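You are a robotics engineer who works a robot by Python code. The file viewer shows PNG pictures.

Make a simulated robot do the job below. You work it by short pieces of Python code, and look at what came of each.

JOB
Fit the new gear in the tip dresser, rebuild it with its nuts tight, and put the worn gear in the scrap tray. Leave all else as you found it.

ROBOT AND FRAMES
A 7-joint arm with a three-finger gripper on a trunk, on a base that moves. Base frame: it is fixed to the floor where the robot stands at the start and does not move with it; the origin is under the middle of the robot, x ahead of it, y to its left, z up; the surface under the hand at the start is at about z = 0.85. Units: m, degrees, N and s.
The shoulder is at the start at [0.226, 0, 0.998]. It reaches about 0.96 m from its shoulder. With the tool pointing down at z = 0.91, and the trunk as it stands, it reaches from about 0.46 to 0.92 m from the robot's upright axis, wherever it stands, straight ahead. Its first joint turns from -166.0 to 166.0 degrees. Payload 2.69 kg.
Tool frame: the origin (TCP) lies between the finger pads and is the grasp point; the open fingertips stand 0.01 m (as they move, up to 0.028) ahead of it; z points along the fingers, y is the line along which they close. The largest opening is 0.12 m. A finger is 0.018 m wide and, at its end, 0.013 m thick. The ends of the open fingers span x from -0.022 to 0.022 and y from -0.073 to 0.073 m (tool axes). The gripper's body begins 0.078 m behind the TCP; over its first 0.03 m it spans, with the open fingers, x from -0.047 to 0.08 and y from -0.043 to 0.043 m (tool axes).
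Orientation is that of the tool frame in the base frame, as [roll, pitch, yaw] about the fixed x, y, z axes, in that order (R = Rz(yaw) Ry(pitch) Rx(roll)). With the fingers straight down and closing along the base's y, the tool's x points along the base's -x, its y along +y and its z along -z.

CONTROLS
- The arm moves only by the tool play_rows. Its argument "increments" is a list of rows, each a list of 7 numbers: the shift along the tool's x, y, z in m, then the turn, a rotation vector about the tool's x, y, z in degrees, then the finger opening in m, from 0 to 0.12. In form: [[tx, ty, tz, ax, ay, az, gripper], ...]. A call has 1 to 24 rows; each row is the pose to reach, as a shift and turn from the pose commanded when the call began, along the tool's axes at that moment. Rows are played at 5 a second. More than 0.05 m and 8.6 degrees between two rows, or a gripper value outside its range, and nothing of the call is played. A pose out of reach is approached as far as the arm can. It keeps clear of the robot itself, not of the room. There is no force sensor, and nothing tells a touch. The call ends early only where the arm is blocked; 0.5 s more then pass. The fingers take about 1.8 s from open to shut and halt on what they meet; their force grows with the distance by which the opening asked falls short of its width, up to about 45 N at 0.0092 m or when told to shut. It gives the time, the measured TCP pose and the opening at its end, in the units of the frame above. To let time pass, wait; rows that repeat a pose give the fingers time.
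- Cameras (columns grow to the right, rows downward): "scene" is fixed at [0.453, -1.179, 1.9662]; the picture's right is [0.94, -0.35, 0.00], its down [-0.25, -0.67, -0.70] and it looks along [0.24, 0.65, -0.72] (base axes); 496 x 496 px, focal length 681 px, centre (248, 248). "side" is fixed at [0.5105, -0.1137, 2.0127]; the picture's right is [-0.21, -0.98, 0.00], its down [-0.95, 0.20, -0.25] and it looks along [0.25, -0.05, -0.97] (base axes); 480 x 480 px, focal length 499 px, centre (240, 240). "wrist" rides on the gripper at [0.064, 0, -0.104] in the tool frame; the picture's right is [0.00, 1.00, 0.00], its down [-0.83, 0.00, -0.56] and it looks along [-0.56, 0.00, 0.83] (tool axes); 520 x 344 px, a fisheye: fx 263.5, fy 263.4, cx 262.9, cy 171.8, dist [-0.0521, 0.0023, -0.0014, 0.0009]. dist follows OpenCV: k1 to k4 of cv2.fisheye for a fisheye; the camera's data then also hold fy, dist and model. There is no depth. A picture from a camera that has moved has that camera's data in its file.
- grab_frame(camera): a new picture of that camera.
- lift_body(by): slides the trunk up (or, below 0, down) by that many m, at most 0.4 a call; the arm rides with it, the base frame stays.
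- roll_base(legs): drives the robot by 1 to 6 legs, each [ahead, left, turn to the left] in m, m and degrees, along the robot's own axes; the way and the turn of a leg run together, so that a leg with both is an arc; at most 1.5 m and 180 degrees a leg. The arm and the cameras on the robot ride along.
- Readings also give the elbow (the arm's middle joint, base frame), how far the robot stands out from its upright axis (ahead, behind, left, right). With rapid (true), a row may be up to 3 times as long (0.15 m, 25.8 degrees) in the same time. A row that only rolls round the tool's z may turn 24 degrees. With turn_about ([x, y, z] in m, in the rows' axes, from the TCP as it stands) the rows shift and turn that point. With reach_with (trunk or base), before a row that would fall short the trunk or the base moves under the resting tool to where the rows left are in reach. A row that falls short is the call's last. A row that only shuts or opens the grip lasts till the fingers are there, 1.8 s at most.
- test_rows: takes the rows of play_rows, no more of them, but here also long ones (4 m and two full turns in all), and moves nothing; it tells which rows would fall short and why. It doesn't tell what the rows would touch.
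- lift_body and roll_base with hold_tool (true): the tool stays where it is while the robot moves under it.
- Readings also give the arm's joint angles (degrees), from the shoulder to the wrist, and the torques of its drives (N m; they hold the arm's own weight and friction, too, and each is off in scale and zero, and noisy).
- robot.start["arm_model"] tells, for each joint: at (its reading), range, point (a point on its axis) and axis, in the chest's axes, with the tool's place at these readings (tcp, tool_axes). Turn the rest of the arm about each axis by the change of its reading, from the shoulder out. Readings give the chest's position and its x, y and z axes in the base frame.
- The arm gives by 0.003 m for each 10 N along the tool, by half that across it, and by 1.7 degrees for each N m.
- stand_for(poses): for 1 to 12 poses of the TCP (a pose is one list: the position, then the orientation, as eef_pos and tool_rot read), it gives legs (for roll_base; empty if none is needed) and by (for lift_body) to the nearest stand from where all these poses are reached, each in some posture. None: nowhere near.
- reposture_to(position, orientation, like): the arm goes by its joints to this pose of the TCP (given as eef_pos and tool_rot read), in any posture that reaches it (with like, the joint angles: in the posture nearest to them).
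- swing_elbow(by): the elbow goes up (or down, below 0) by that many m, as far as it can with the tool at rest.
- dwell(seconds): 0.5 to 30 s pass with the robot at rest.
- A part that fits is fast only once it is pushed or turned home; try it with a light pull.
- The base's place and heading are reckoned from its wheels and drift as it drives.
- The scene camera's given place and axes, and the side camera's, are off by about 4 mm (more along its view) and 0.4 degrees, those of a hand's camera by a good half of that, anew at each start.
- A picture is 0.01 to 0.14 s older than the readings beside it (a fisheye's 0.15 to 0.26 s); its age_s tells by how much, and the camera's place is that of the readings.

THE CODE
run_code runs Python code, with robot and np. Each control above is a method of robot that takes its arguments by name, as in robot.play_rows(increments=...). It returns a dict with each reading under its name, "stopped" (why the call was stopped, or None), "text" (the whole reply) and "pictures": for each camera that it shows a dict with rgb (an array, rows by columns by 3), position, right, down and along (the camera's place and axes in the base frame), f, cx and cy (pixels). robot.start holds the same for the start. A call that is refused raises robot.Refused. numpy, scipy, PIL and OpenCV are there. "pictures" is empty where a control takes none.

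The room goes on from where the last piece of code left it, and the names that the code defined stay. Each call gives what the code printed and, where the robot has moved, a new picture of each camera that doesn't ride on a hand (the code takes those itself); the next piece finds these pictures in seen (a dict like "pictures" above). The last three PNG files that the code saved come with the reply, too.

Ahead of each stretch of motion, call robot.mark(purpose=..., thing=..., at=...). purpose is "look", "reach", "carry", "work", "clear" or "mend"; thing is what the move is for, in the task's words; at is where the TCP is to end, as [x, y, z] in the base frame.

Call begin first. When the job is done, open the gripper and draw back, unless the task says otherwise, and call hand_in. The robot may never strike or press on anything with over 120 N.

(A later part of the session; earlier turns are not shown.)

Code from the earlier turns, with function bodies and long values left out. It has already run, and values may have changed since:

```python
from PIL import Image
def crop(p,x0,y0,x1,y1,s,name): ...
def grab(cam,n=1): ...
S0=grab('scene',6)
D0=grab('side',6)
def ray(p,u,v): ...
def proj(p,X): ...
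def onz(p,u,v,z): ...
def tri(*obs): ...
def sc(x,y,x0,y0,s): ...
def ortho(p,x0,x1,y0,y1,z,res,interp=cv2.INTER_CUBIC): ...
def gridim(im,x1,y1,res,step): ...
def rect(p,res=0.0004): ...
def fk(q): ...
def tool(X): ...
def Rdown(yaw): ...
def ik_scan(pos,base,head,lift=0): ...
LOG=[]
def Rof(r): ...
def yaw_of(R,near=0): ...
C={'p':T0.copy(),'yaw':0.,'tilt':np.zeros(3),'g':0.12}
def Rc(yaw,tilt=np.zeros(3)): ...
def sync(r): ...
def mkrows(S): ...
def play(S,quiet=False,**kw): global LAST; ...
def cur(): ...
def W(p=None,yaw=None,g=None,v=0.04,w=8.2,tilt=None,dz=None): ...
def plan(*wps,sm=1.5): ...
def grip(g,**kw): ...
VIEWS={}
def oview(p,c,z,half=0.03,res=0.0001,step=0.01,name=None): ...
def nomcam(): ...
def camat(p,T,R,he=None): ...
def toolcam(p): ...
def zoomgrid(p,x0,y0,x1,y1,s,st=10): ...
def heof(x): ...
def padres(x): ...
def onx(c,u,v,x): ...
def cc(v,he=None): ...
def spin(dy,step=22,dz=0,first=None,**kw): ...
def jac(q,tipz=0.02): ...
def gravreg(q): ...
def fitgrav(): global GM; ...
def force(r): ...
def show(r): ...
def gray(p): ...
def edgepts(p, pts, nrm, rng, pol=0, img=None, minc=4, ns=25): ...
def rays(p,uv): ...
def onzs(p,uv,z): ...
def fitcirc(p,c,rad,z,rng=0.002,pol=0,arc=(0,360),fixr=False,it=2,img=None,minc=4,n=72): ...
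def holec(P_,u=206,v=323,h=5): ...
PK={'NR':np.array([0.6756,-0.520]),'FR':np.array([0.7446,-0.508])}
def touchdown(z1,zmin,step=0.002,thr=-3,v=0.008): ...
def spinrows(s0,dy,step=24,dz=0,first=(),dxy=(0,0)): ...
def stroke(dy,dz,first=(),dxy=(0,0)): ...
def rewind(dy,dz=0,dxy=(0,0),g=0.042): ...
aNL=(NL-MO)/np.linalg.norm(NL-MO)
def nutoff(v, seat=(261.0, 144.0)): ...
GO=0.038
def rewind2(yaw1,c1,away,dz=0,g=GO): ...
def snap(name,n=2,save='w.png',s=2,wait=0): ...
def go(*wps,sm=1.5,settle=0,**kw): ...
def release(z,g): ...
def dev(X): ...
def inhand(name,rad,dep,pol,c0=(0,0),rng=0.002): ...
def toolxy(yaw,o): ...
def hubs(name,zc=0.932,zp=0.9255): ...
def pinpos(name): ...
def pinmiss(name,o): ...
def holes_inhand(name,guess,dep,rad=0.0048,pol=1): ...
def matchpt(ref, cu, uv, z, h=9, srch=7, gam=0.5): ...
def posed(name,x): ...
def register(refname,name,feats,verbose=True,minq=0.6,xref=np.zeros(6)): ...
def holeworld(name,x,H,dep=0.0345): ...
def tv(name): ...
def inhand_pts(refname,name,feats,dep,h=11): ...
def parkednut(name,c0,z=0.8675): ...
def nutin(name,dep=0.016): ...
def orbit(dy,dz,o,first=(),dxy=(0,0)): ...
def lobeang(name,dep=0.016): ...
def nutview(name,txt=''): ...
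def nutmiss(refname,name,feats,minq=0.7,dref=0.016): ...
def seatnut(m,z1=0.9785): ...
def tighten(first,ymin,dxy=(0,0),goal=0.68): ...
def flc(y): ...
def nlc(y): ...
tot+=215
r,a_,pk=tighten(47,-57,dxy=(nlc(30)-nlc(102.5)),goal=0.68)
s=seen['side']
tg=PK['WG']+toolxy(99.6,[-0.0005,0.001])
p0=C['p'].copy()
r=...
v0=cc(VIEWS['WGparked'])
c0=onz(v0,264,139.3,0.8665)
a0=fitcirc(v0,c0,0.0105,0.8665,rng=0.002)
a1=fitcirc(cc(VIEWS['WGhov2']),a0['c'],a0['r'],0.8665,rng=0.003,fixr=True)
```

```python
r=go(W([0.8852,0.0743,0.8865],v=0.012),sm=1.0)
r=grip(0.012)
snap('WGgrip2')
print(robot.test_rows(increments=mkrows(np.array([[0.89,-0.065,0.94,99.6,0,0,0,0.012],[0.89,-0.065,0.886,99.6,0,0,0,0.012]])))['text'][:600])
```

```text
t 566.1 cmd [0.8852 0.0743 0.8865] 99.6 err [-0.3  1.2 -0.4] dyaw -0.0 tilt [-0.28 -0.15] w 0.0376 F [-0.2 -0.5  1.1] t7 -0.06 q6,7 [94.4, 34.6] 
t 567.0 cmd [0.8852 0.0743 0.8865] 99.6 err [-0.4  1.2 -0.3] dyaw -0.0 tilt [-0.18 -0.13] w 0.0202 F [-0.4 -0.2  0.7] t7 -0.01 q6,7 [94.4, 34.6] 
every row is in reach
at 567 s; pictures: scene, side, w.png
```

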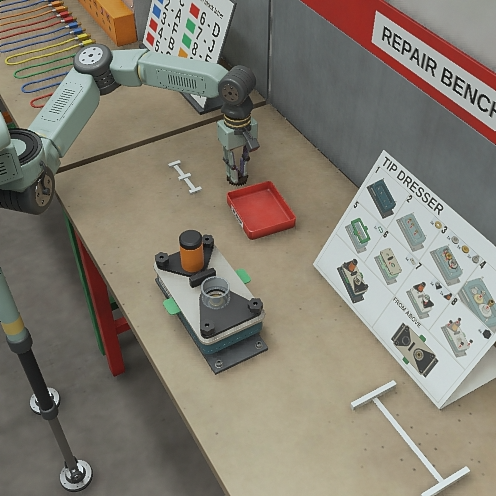

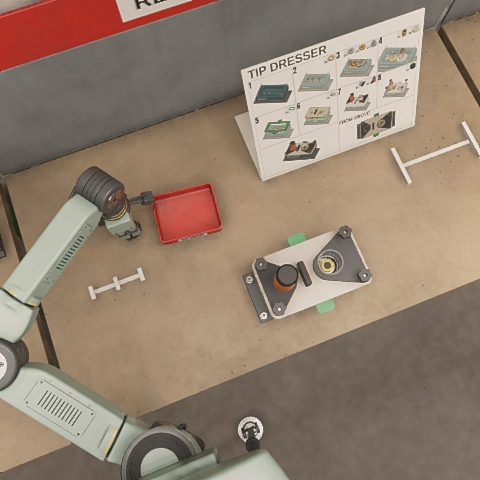

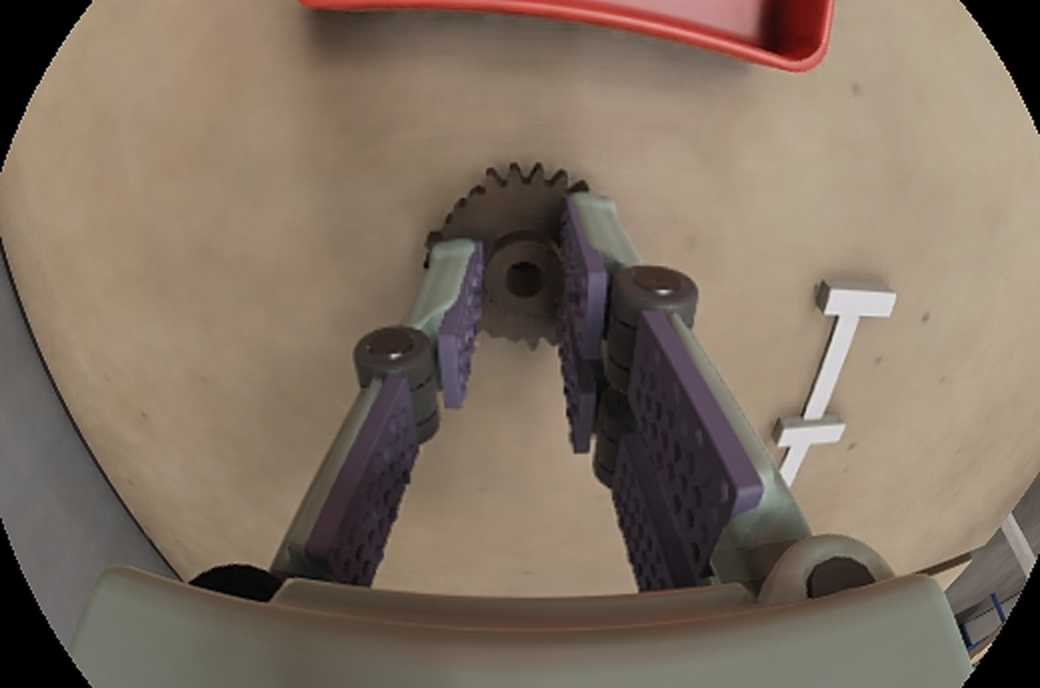

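```python
tg=np.array([0.891,-0.062])
robot.mark(purpose='carry',thing='worn gear',at=[0.891,-0.062,0.889])
r=go(W(dz=0.012,v=0.012),W([0.886,0.062,0.945],v=0.03),W([0.890,-0.052,0.945],v=0.035),W([*tg,0.91],v=0.022),W([*tg,0.893],v=0.008),sm=1.3)
snap('WGtray0')
while force(r)[2]>-2.0 and C['p'][2]>0.882: r=go(W(dz=-0.0025,v=0.01),sm=0.001)
snap('WGtray')
```

```text
t 569.5 cmd [ 0.891 -0.062  0.893] 99.6 err [0.5 0.7 0.4] dyaw 0.1 tilt [-0.1  -0.02] w 0.0202 F [ 0.1 -0.3  1.1] t7 -0.02 q6,7 [92.9, 22.0] 
t 570.1 cmd [ 0.891  -0.062   0.8905] 99.6 err [-1.2  0.9  0.7] dyaw 0.1 tilt [0. 0.] w 0.0202 F [-0.1 -0.2 -0.1] t7 -0.06 q6,7 [92.7, 21.9] 
t 570.5 cmd [ 0.891 -0.062  0.888] 99.6 err [-1.2  1.   3.2] dyaw 0.1 tilt [-0.1  -0.02] w 0.0202 F [-0.6 -0.3 -4.3] t7 0.03 q6,7 [92.7, 21.9]
at 571 s; pictures: scene, side, w.png
```

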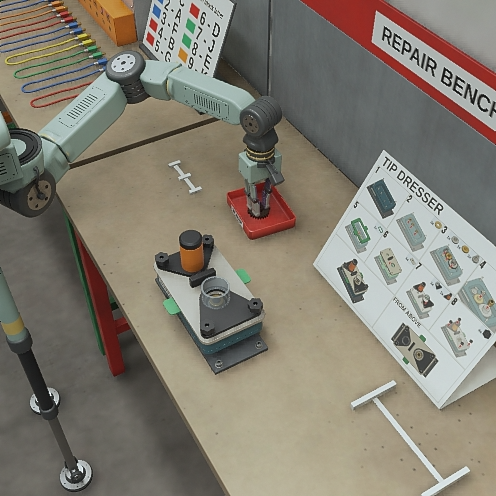

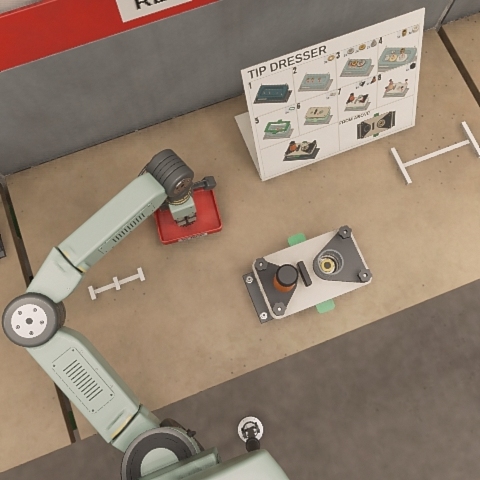

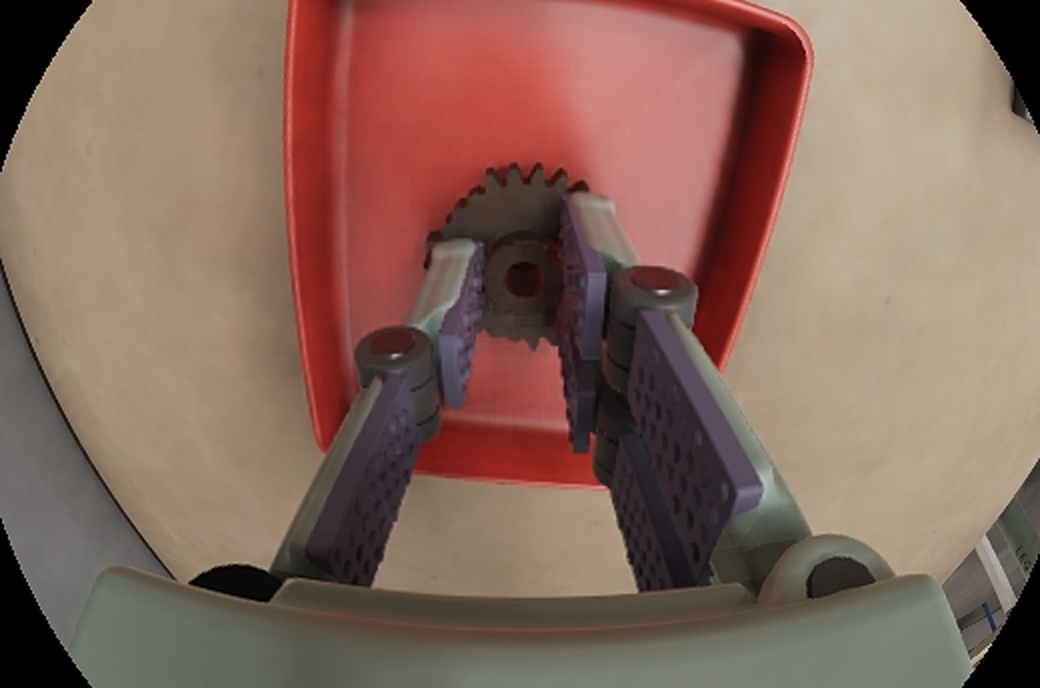

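```python
robot.mark(purpose='clear',thing='worn gear',at=[0.76,0.04,1.08])
r=release(0.8905,0.04);show(r)
r=go(W(dz=0.02,v=0.015,g=0.04),W([0.885,-0.058,0.97],v=0.035,g=0.06),W([0.76,0.04,1.08],v=0.04,g=0.08),sm=1.5,settle=1)
snap('end')
```

```text
t 571.3 cmd [ 0.891  -0.062   0.8905] 99.6 err [-1.2  1.   0.6] dyaw 0.1 tilt [-0.1  -0.02] w 0.0396 F [-0.1 -0.2  0.2] t7 -0.04 q6,7 [92.7, 21.9] 
t 573.9 cmd [0.76 0.04 1.08] 99.6 err [-1.3  0.7 -0.3] dyaw 0.1 tilt [ 0.15 -0.28] w 0.0797 F [-0.9  0.1 -0.8] t7 0.01 q6,7 [109.2, 22.9]
at 574 s; pictures: scene, side, w.png
```

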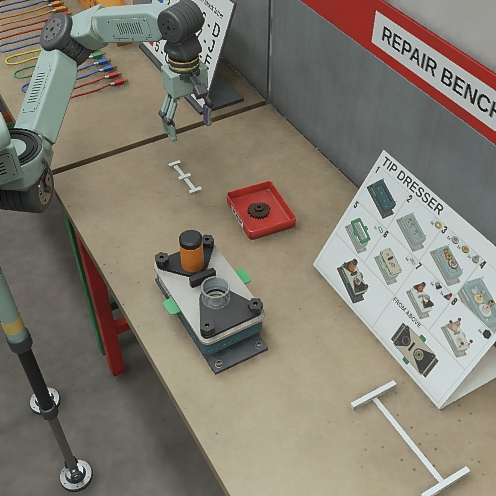

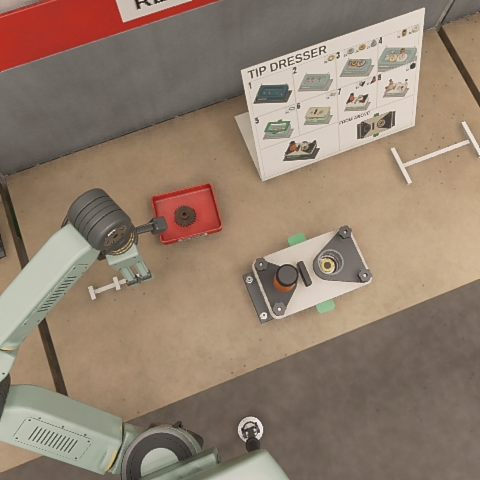

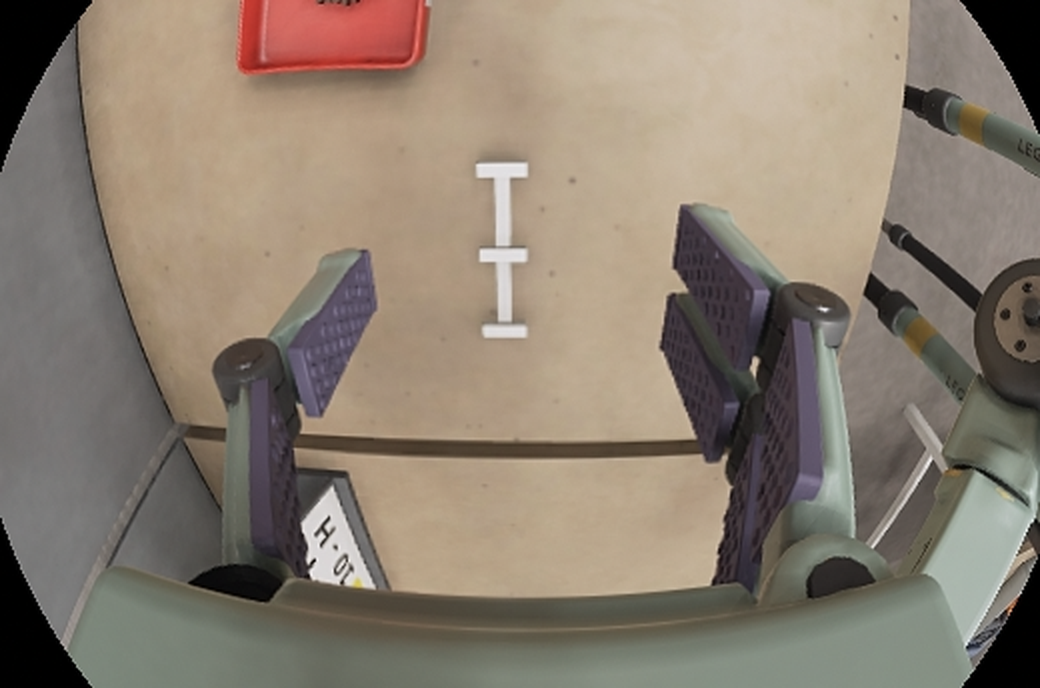

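```python
S1=grab('scene',6);D1=grab('side',6)
def rgb(p): return np.clip(np.asarray(p['rgb'] if isinstance(p,dict) else p,float),0,255).astype(np.uint8)
def z(p,b,s): return np.array(Image.fromarray(rgb(p)).crop(b).resize(((b[2]-b[0])*s,(b[3]-b[1])*s),Image.LANCZOS))
Image.fromarray(np.vstack([np.hstack([z(S0,(140,215,280,385),4),z(S1,(140,215,280,385),4)]),np.hstack([z(D0,(235,215,375,330),4),z(D1,(235,215,375,330),4)])])).save('a.png')
Image.fromarray(np.vstack([np.hstack([rgb(S0),rgb(S1)]),np.pad(np.hstack([rgb(D0),rgb(D1)]),((0,0),(0,32),(0,0)))])).save('b.png')
Image.fromarray(z(D1,(235,0,435,185),5)).save('c.png')
print(max(np.linalg.norm(force(r_)) for c_,r_ in LOG),[r_['stopped'] for c_,r_ in LOG if r_['stopped']])
```

```text
15.61098218876293 []
at 574 s; pictures: a.png, b.png, c.png
```

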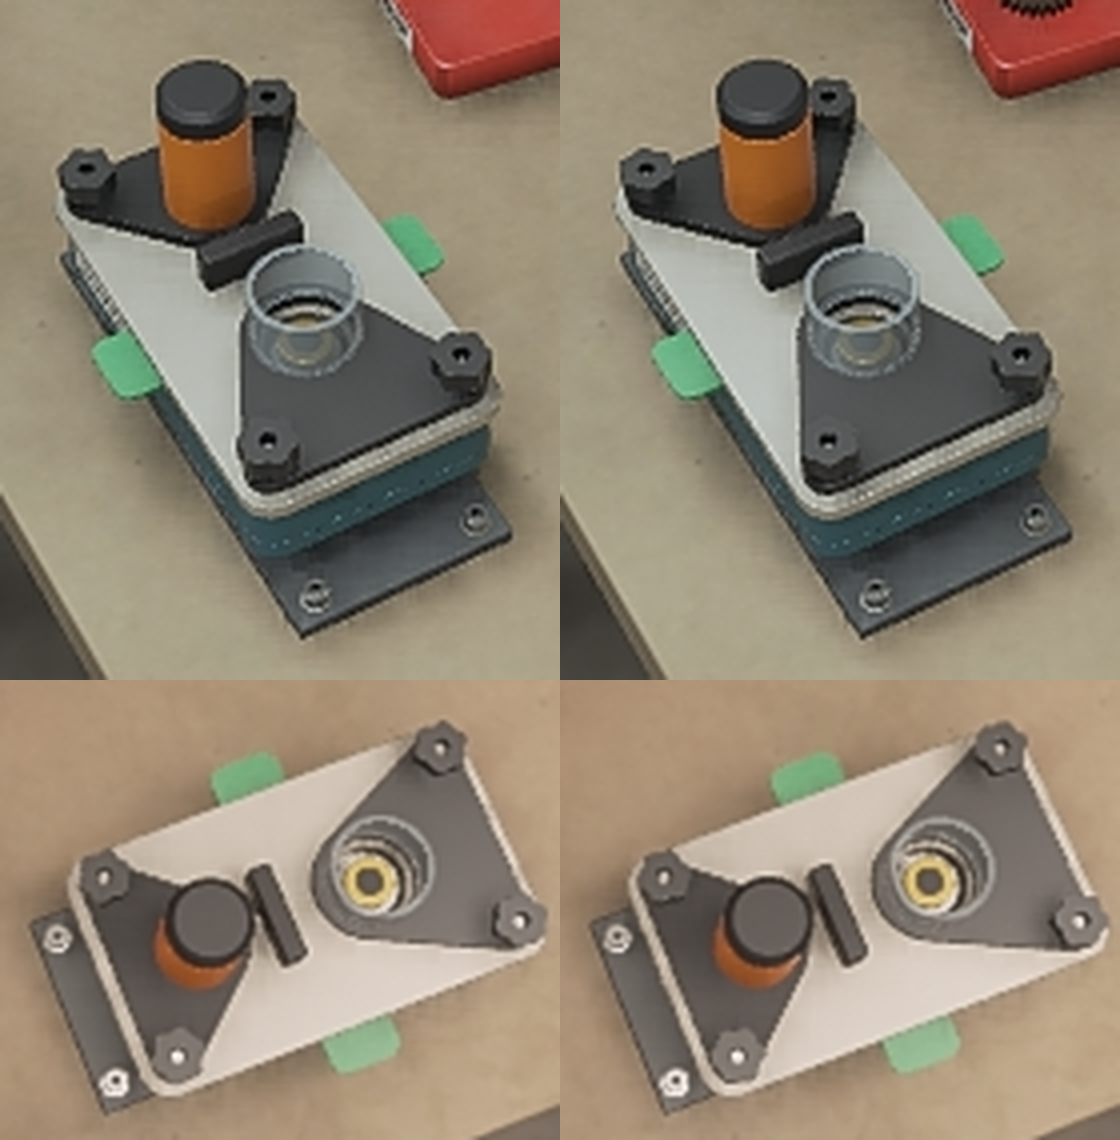

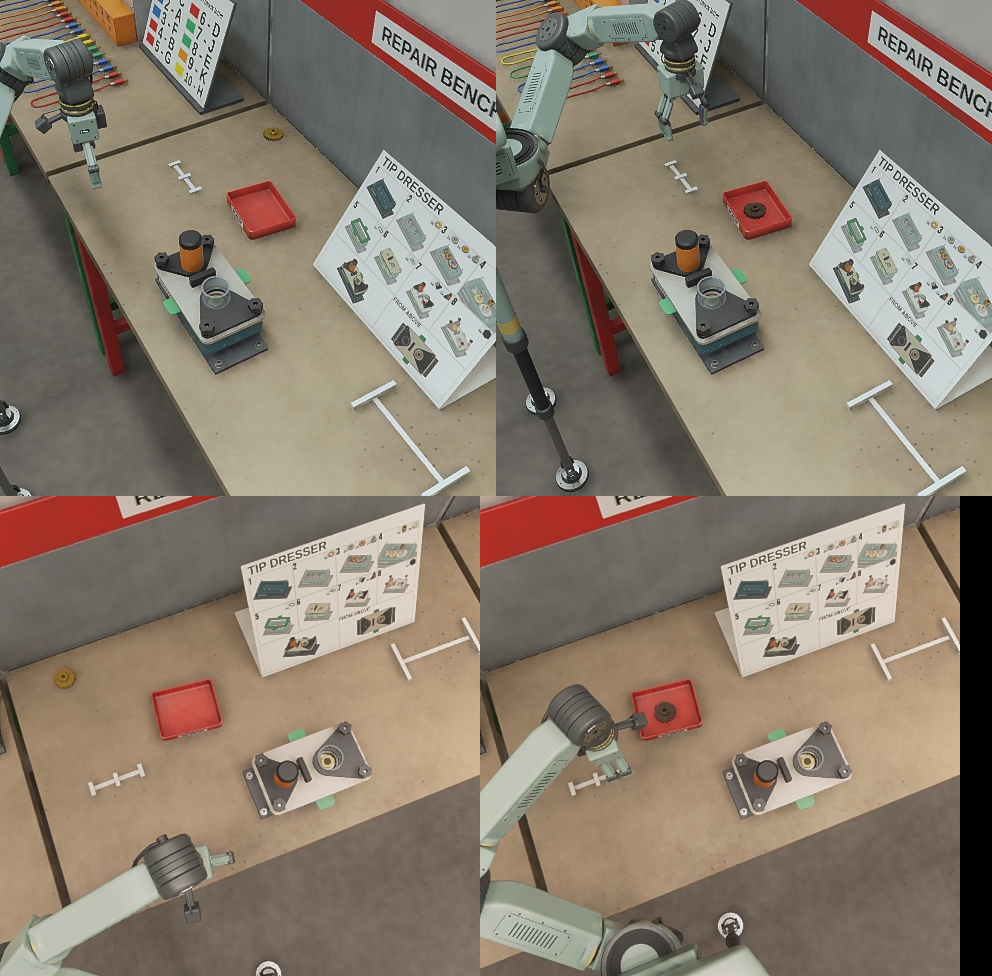

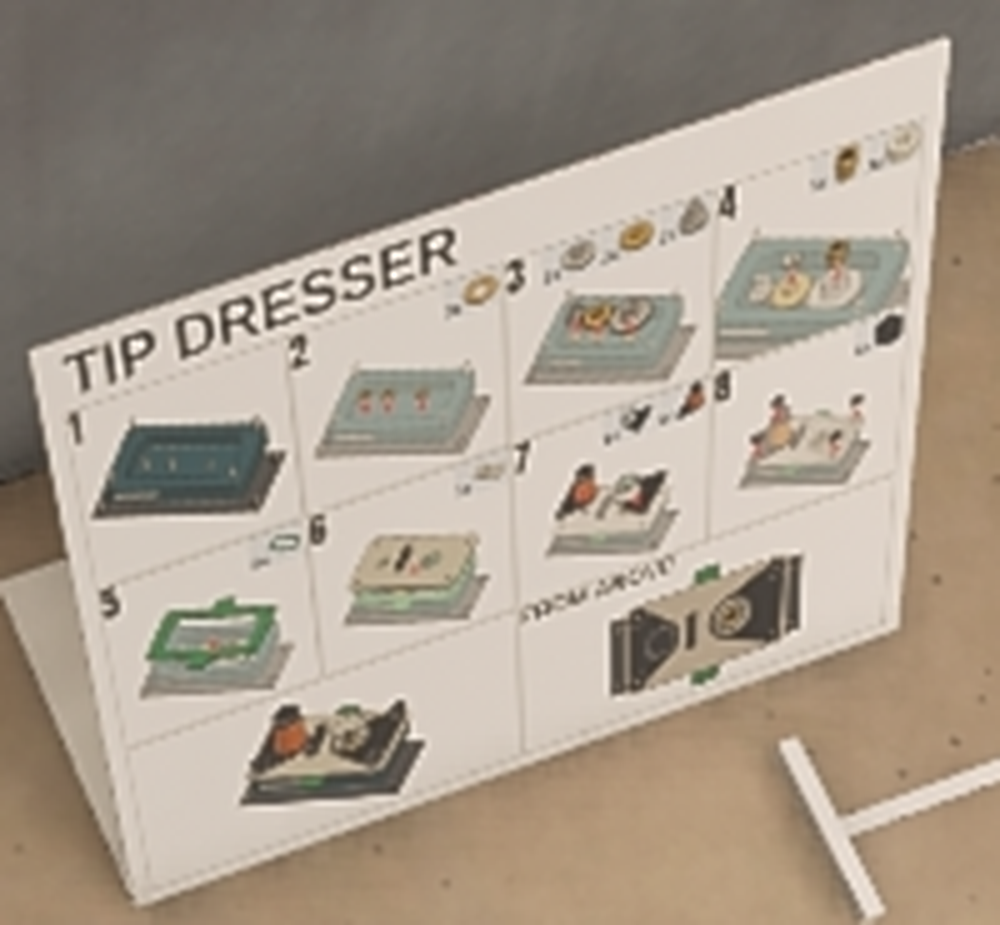

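Request:
hand_in()

```text
Handed in.
```

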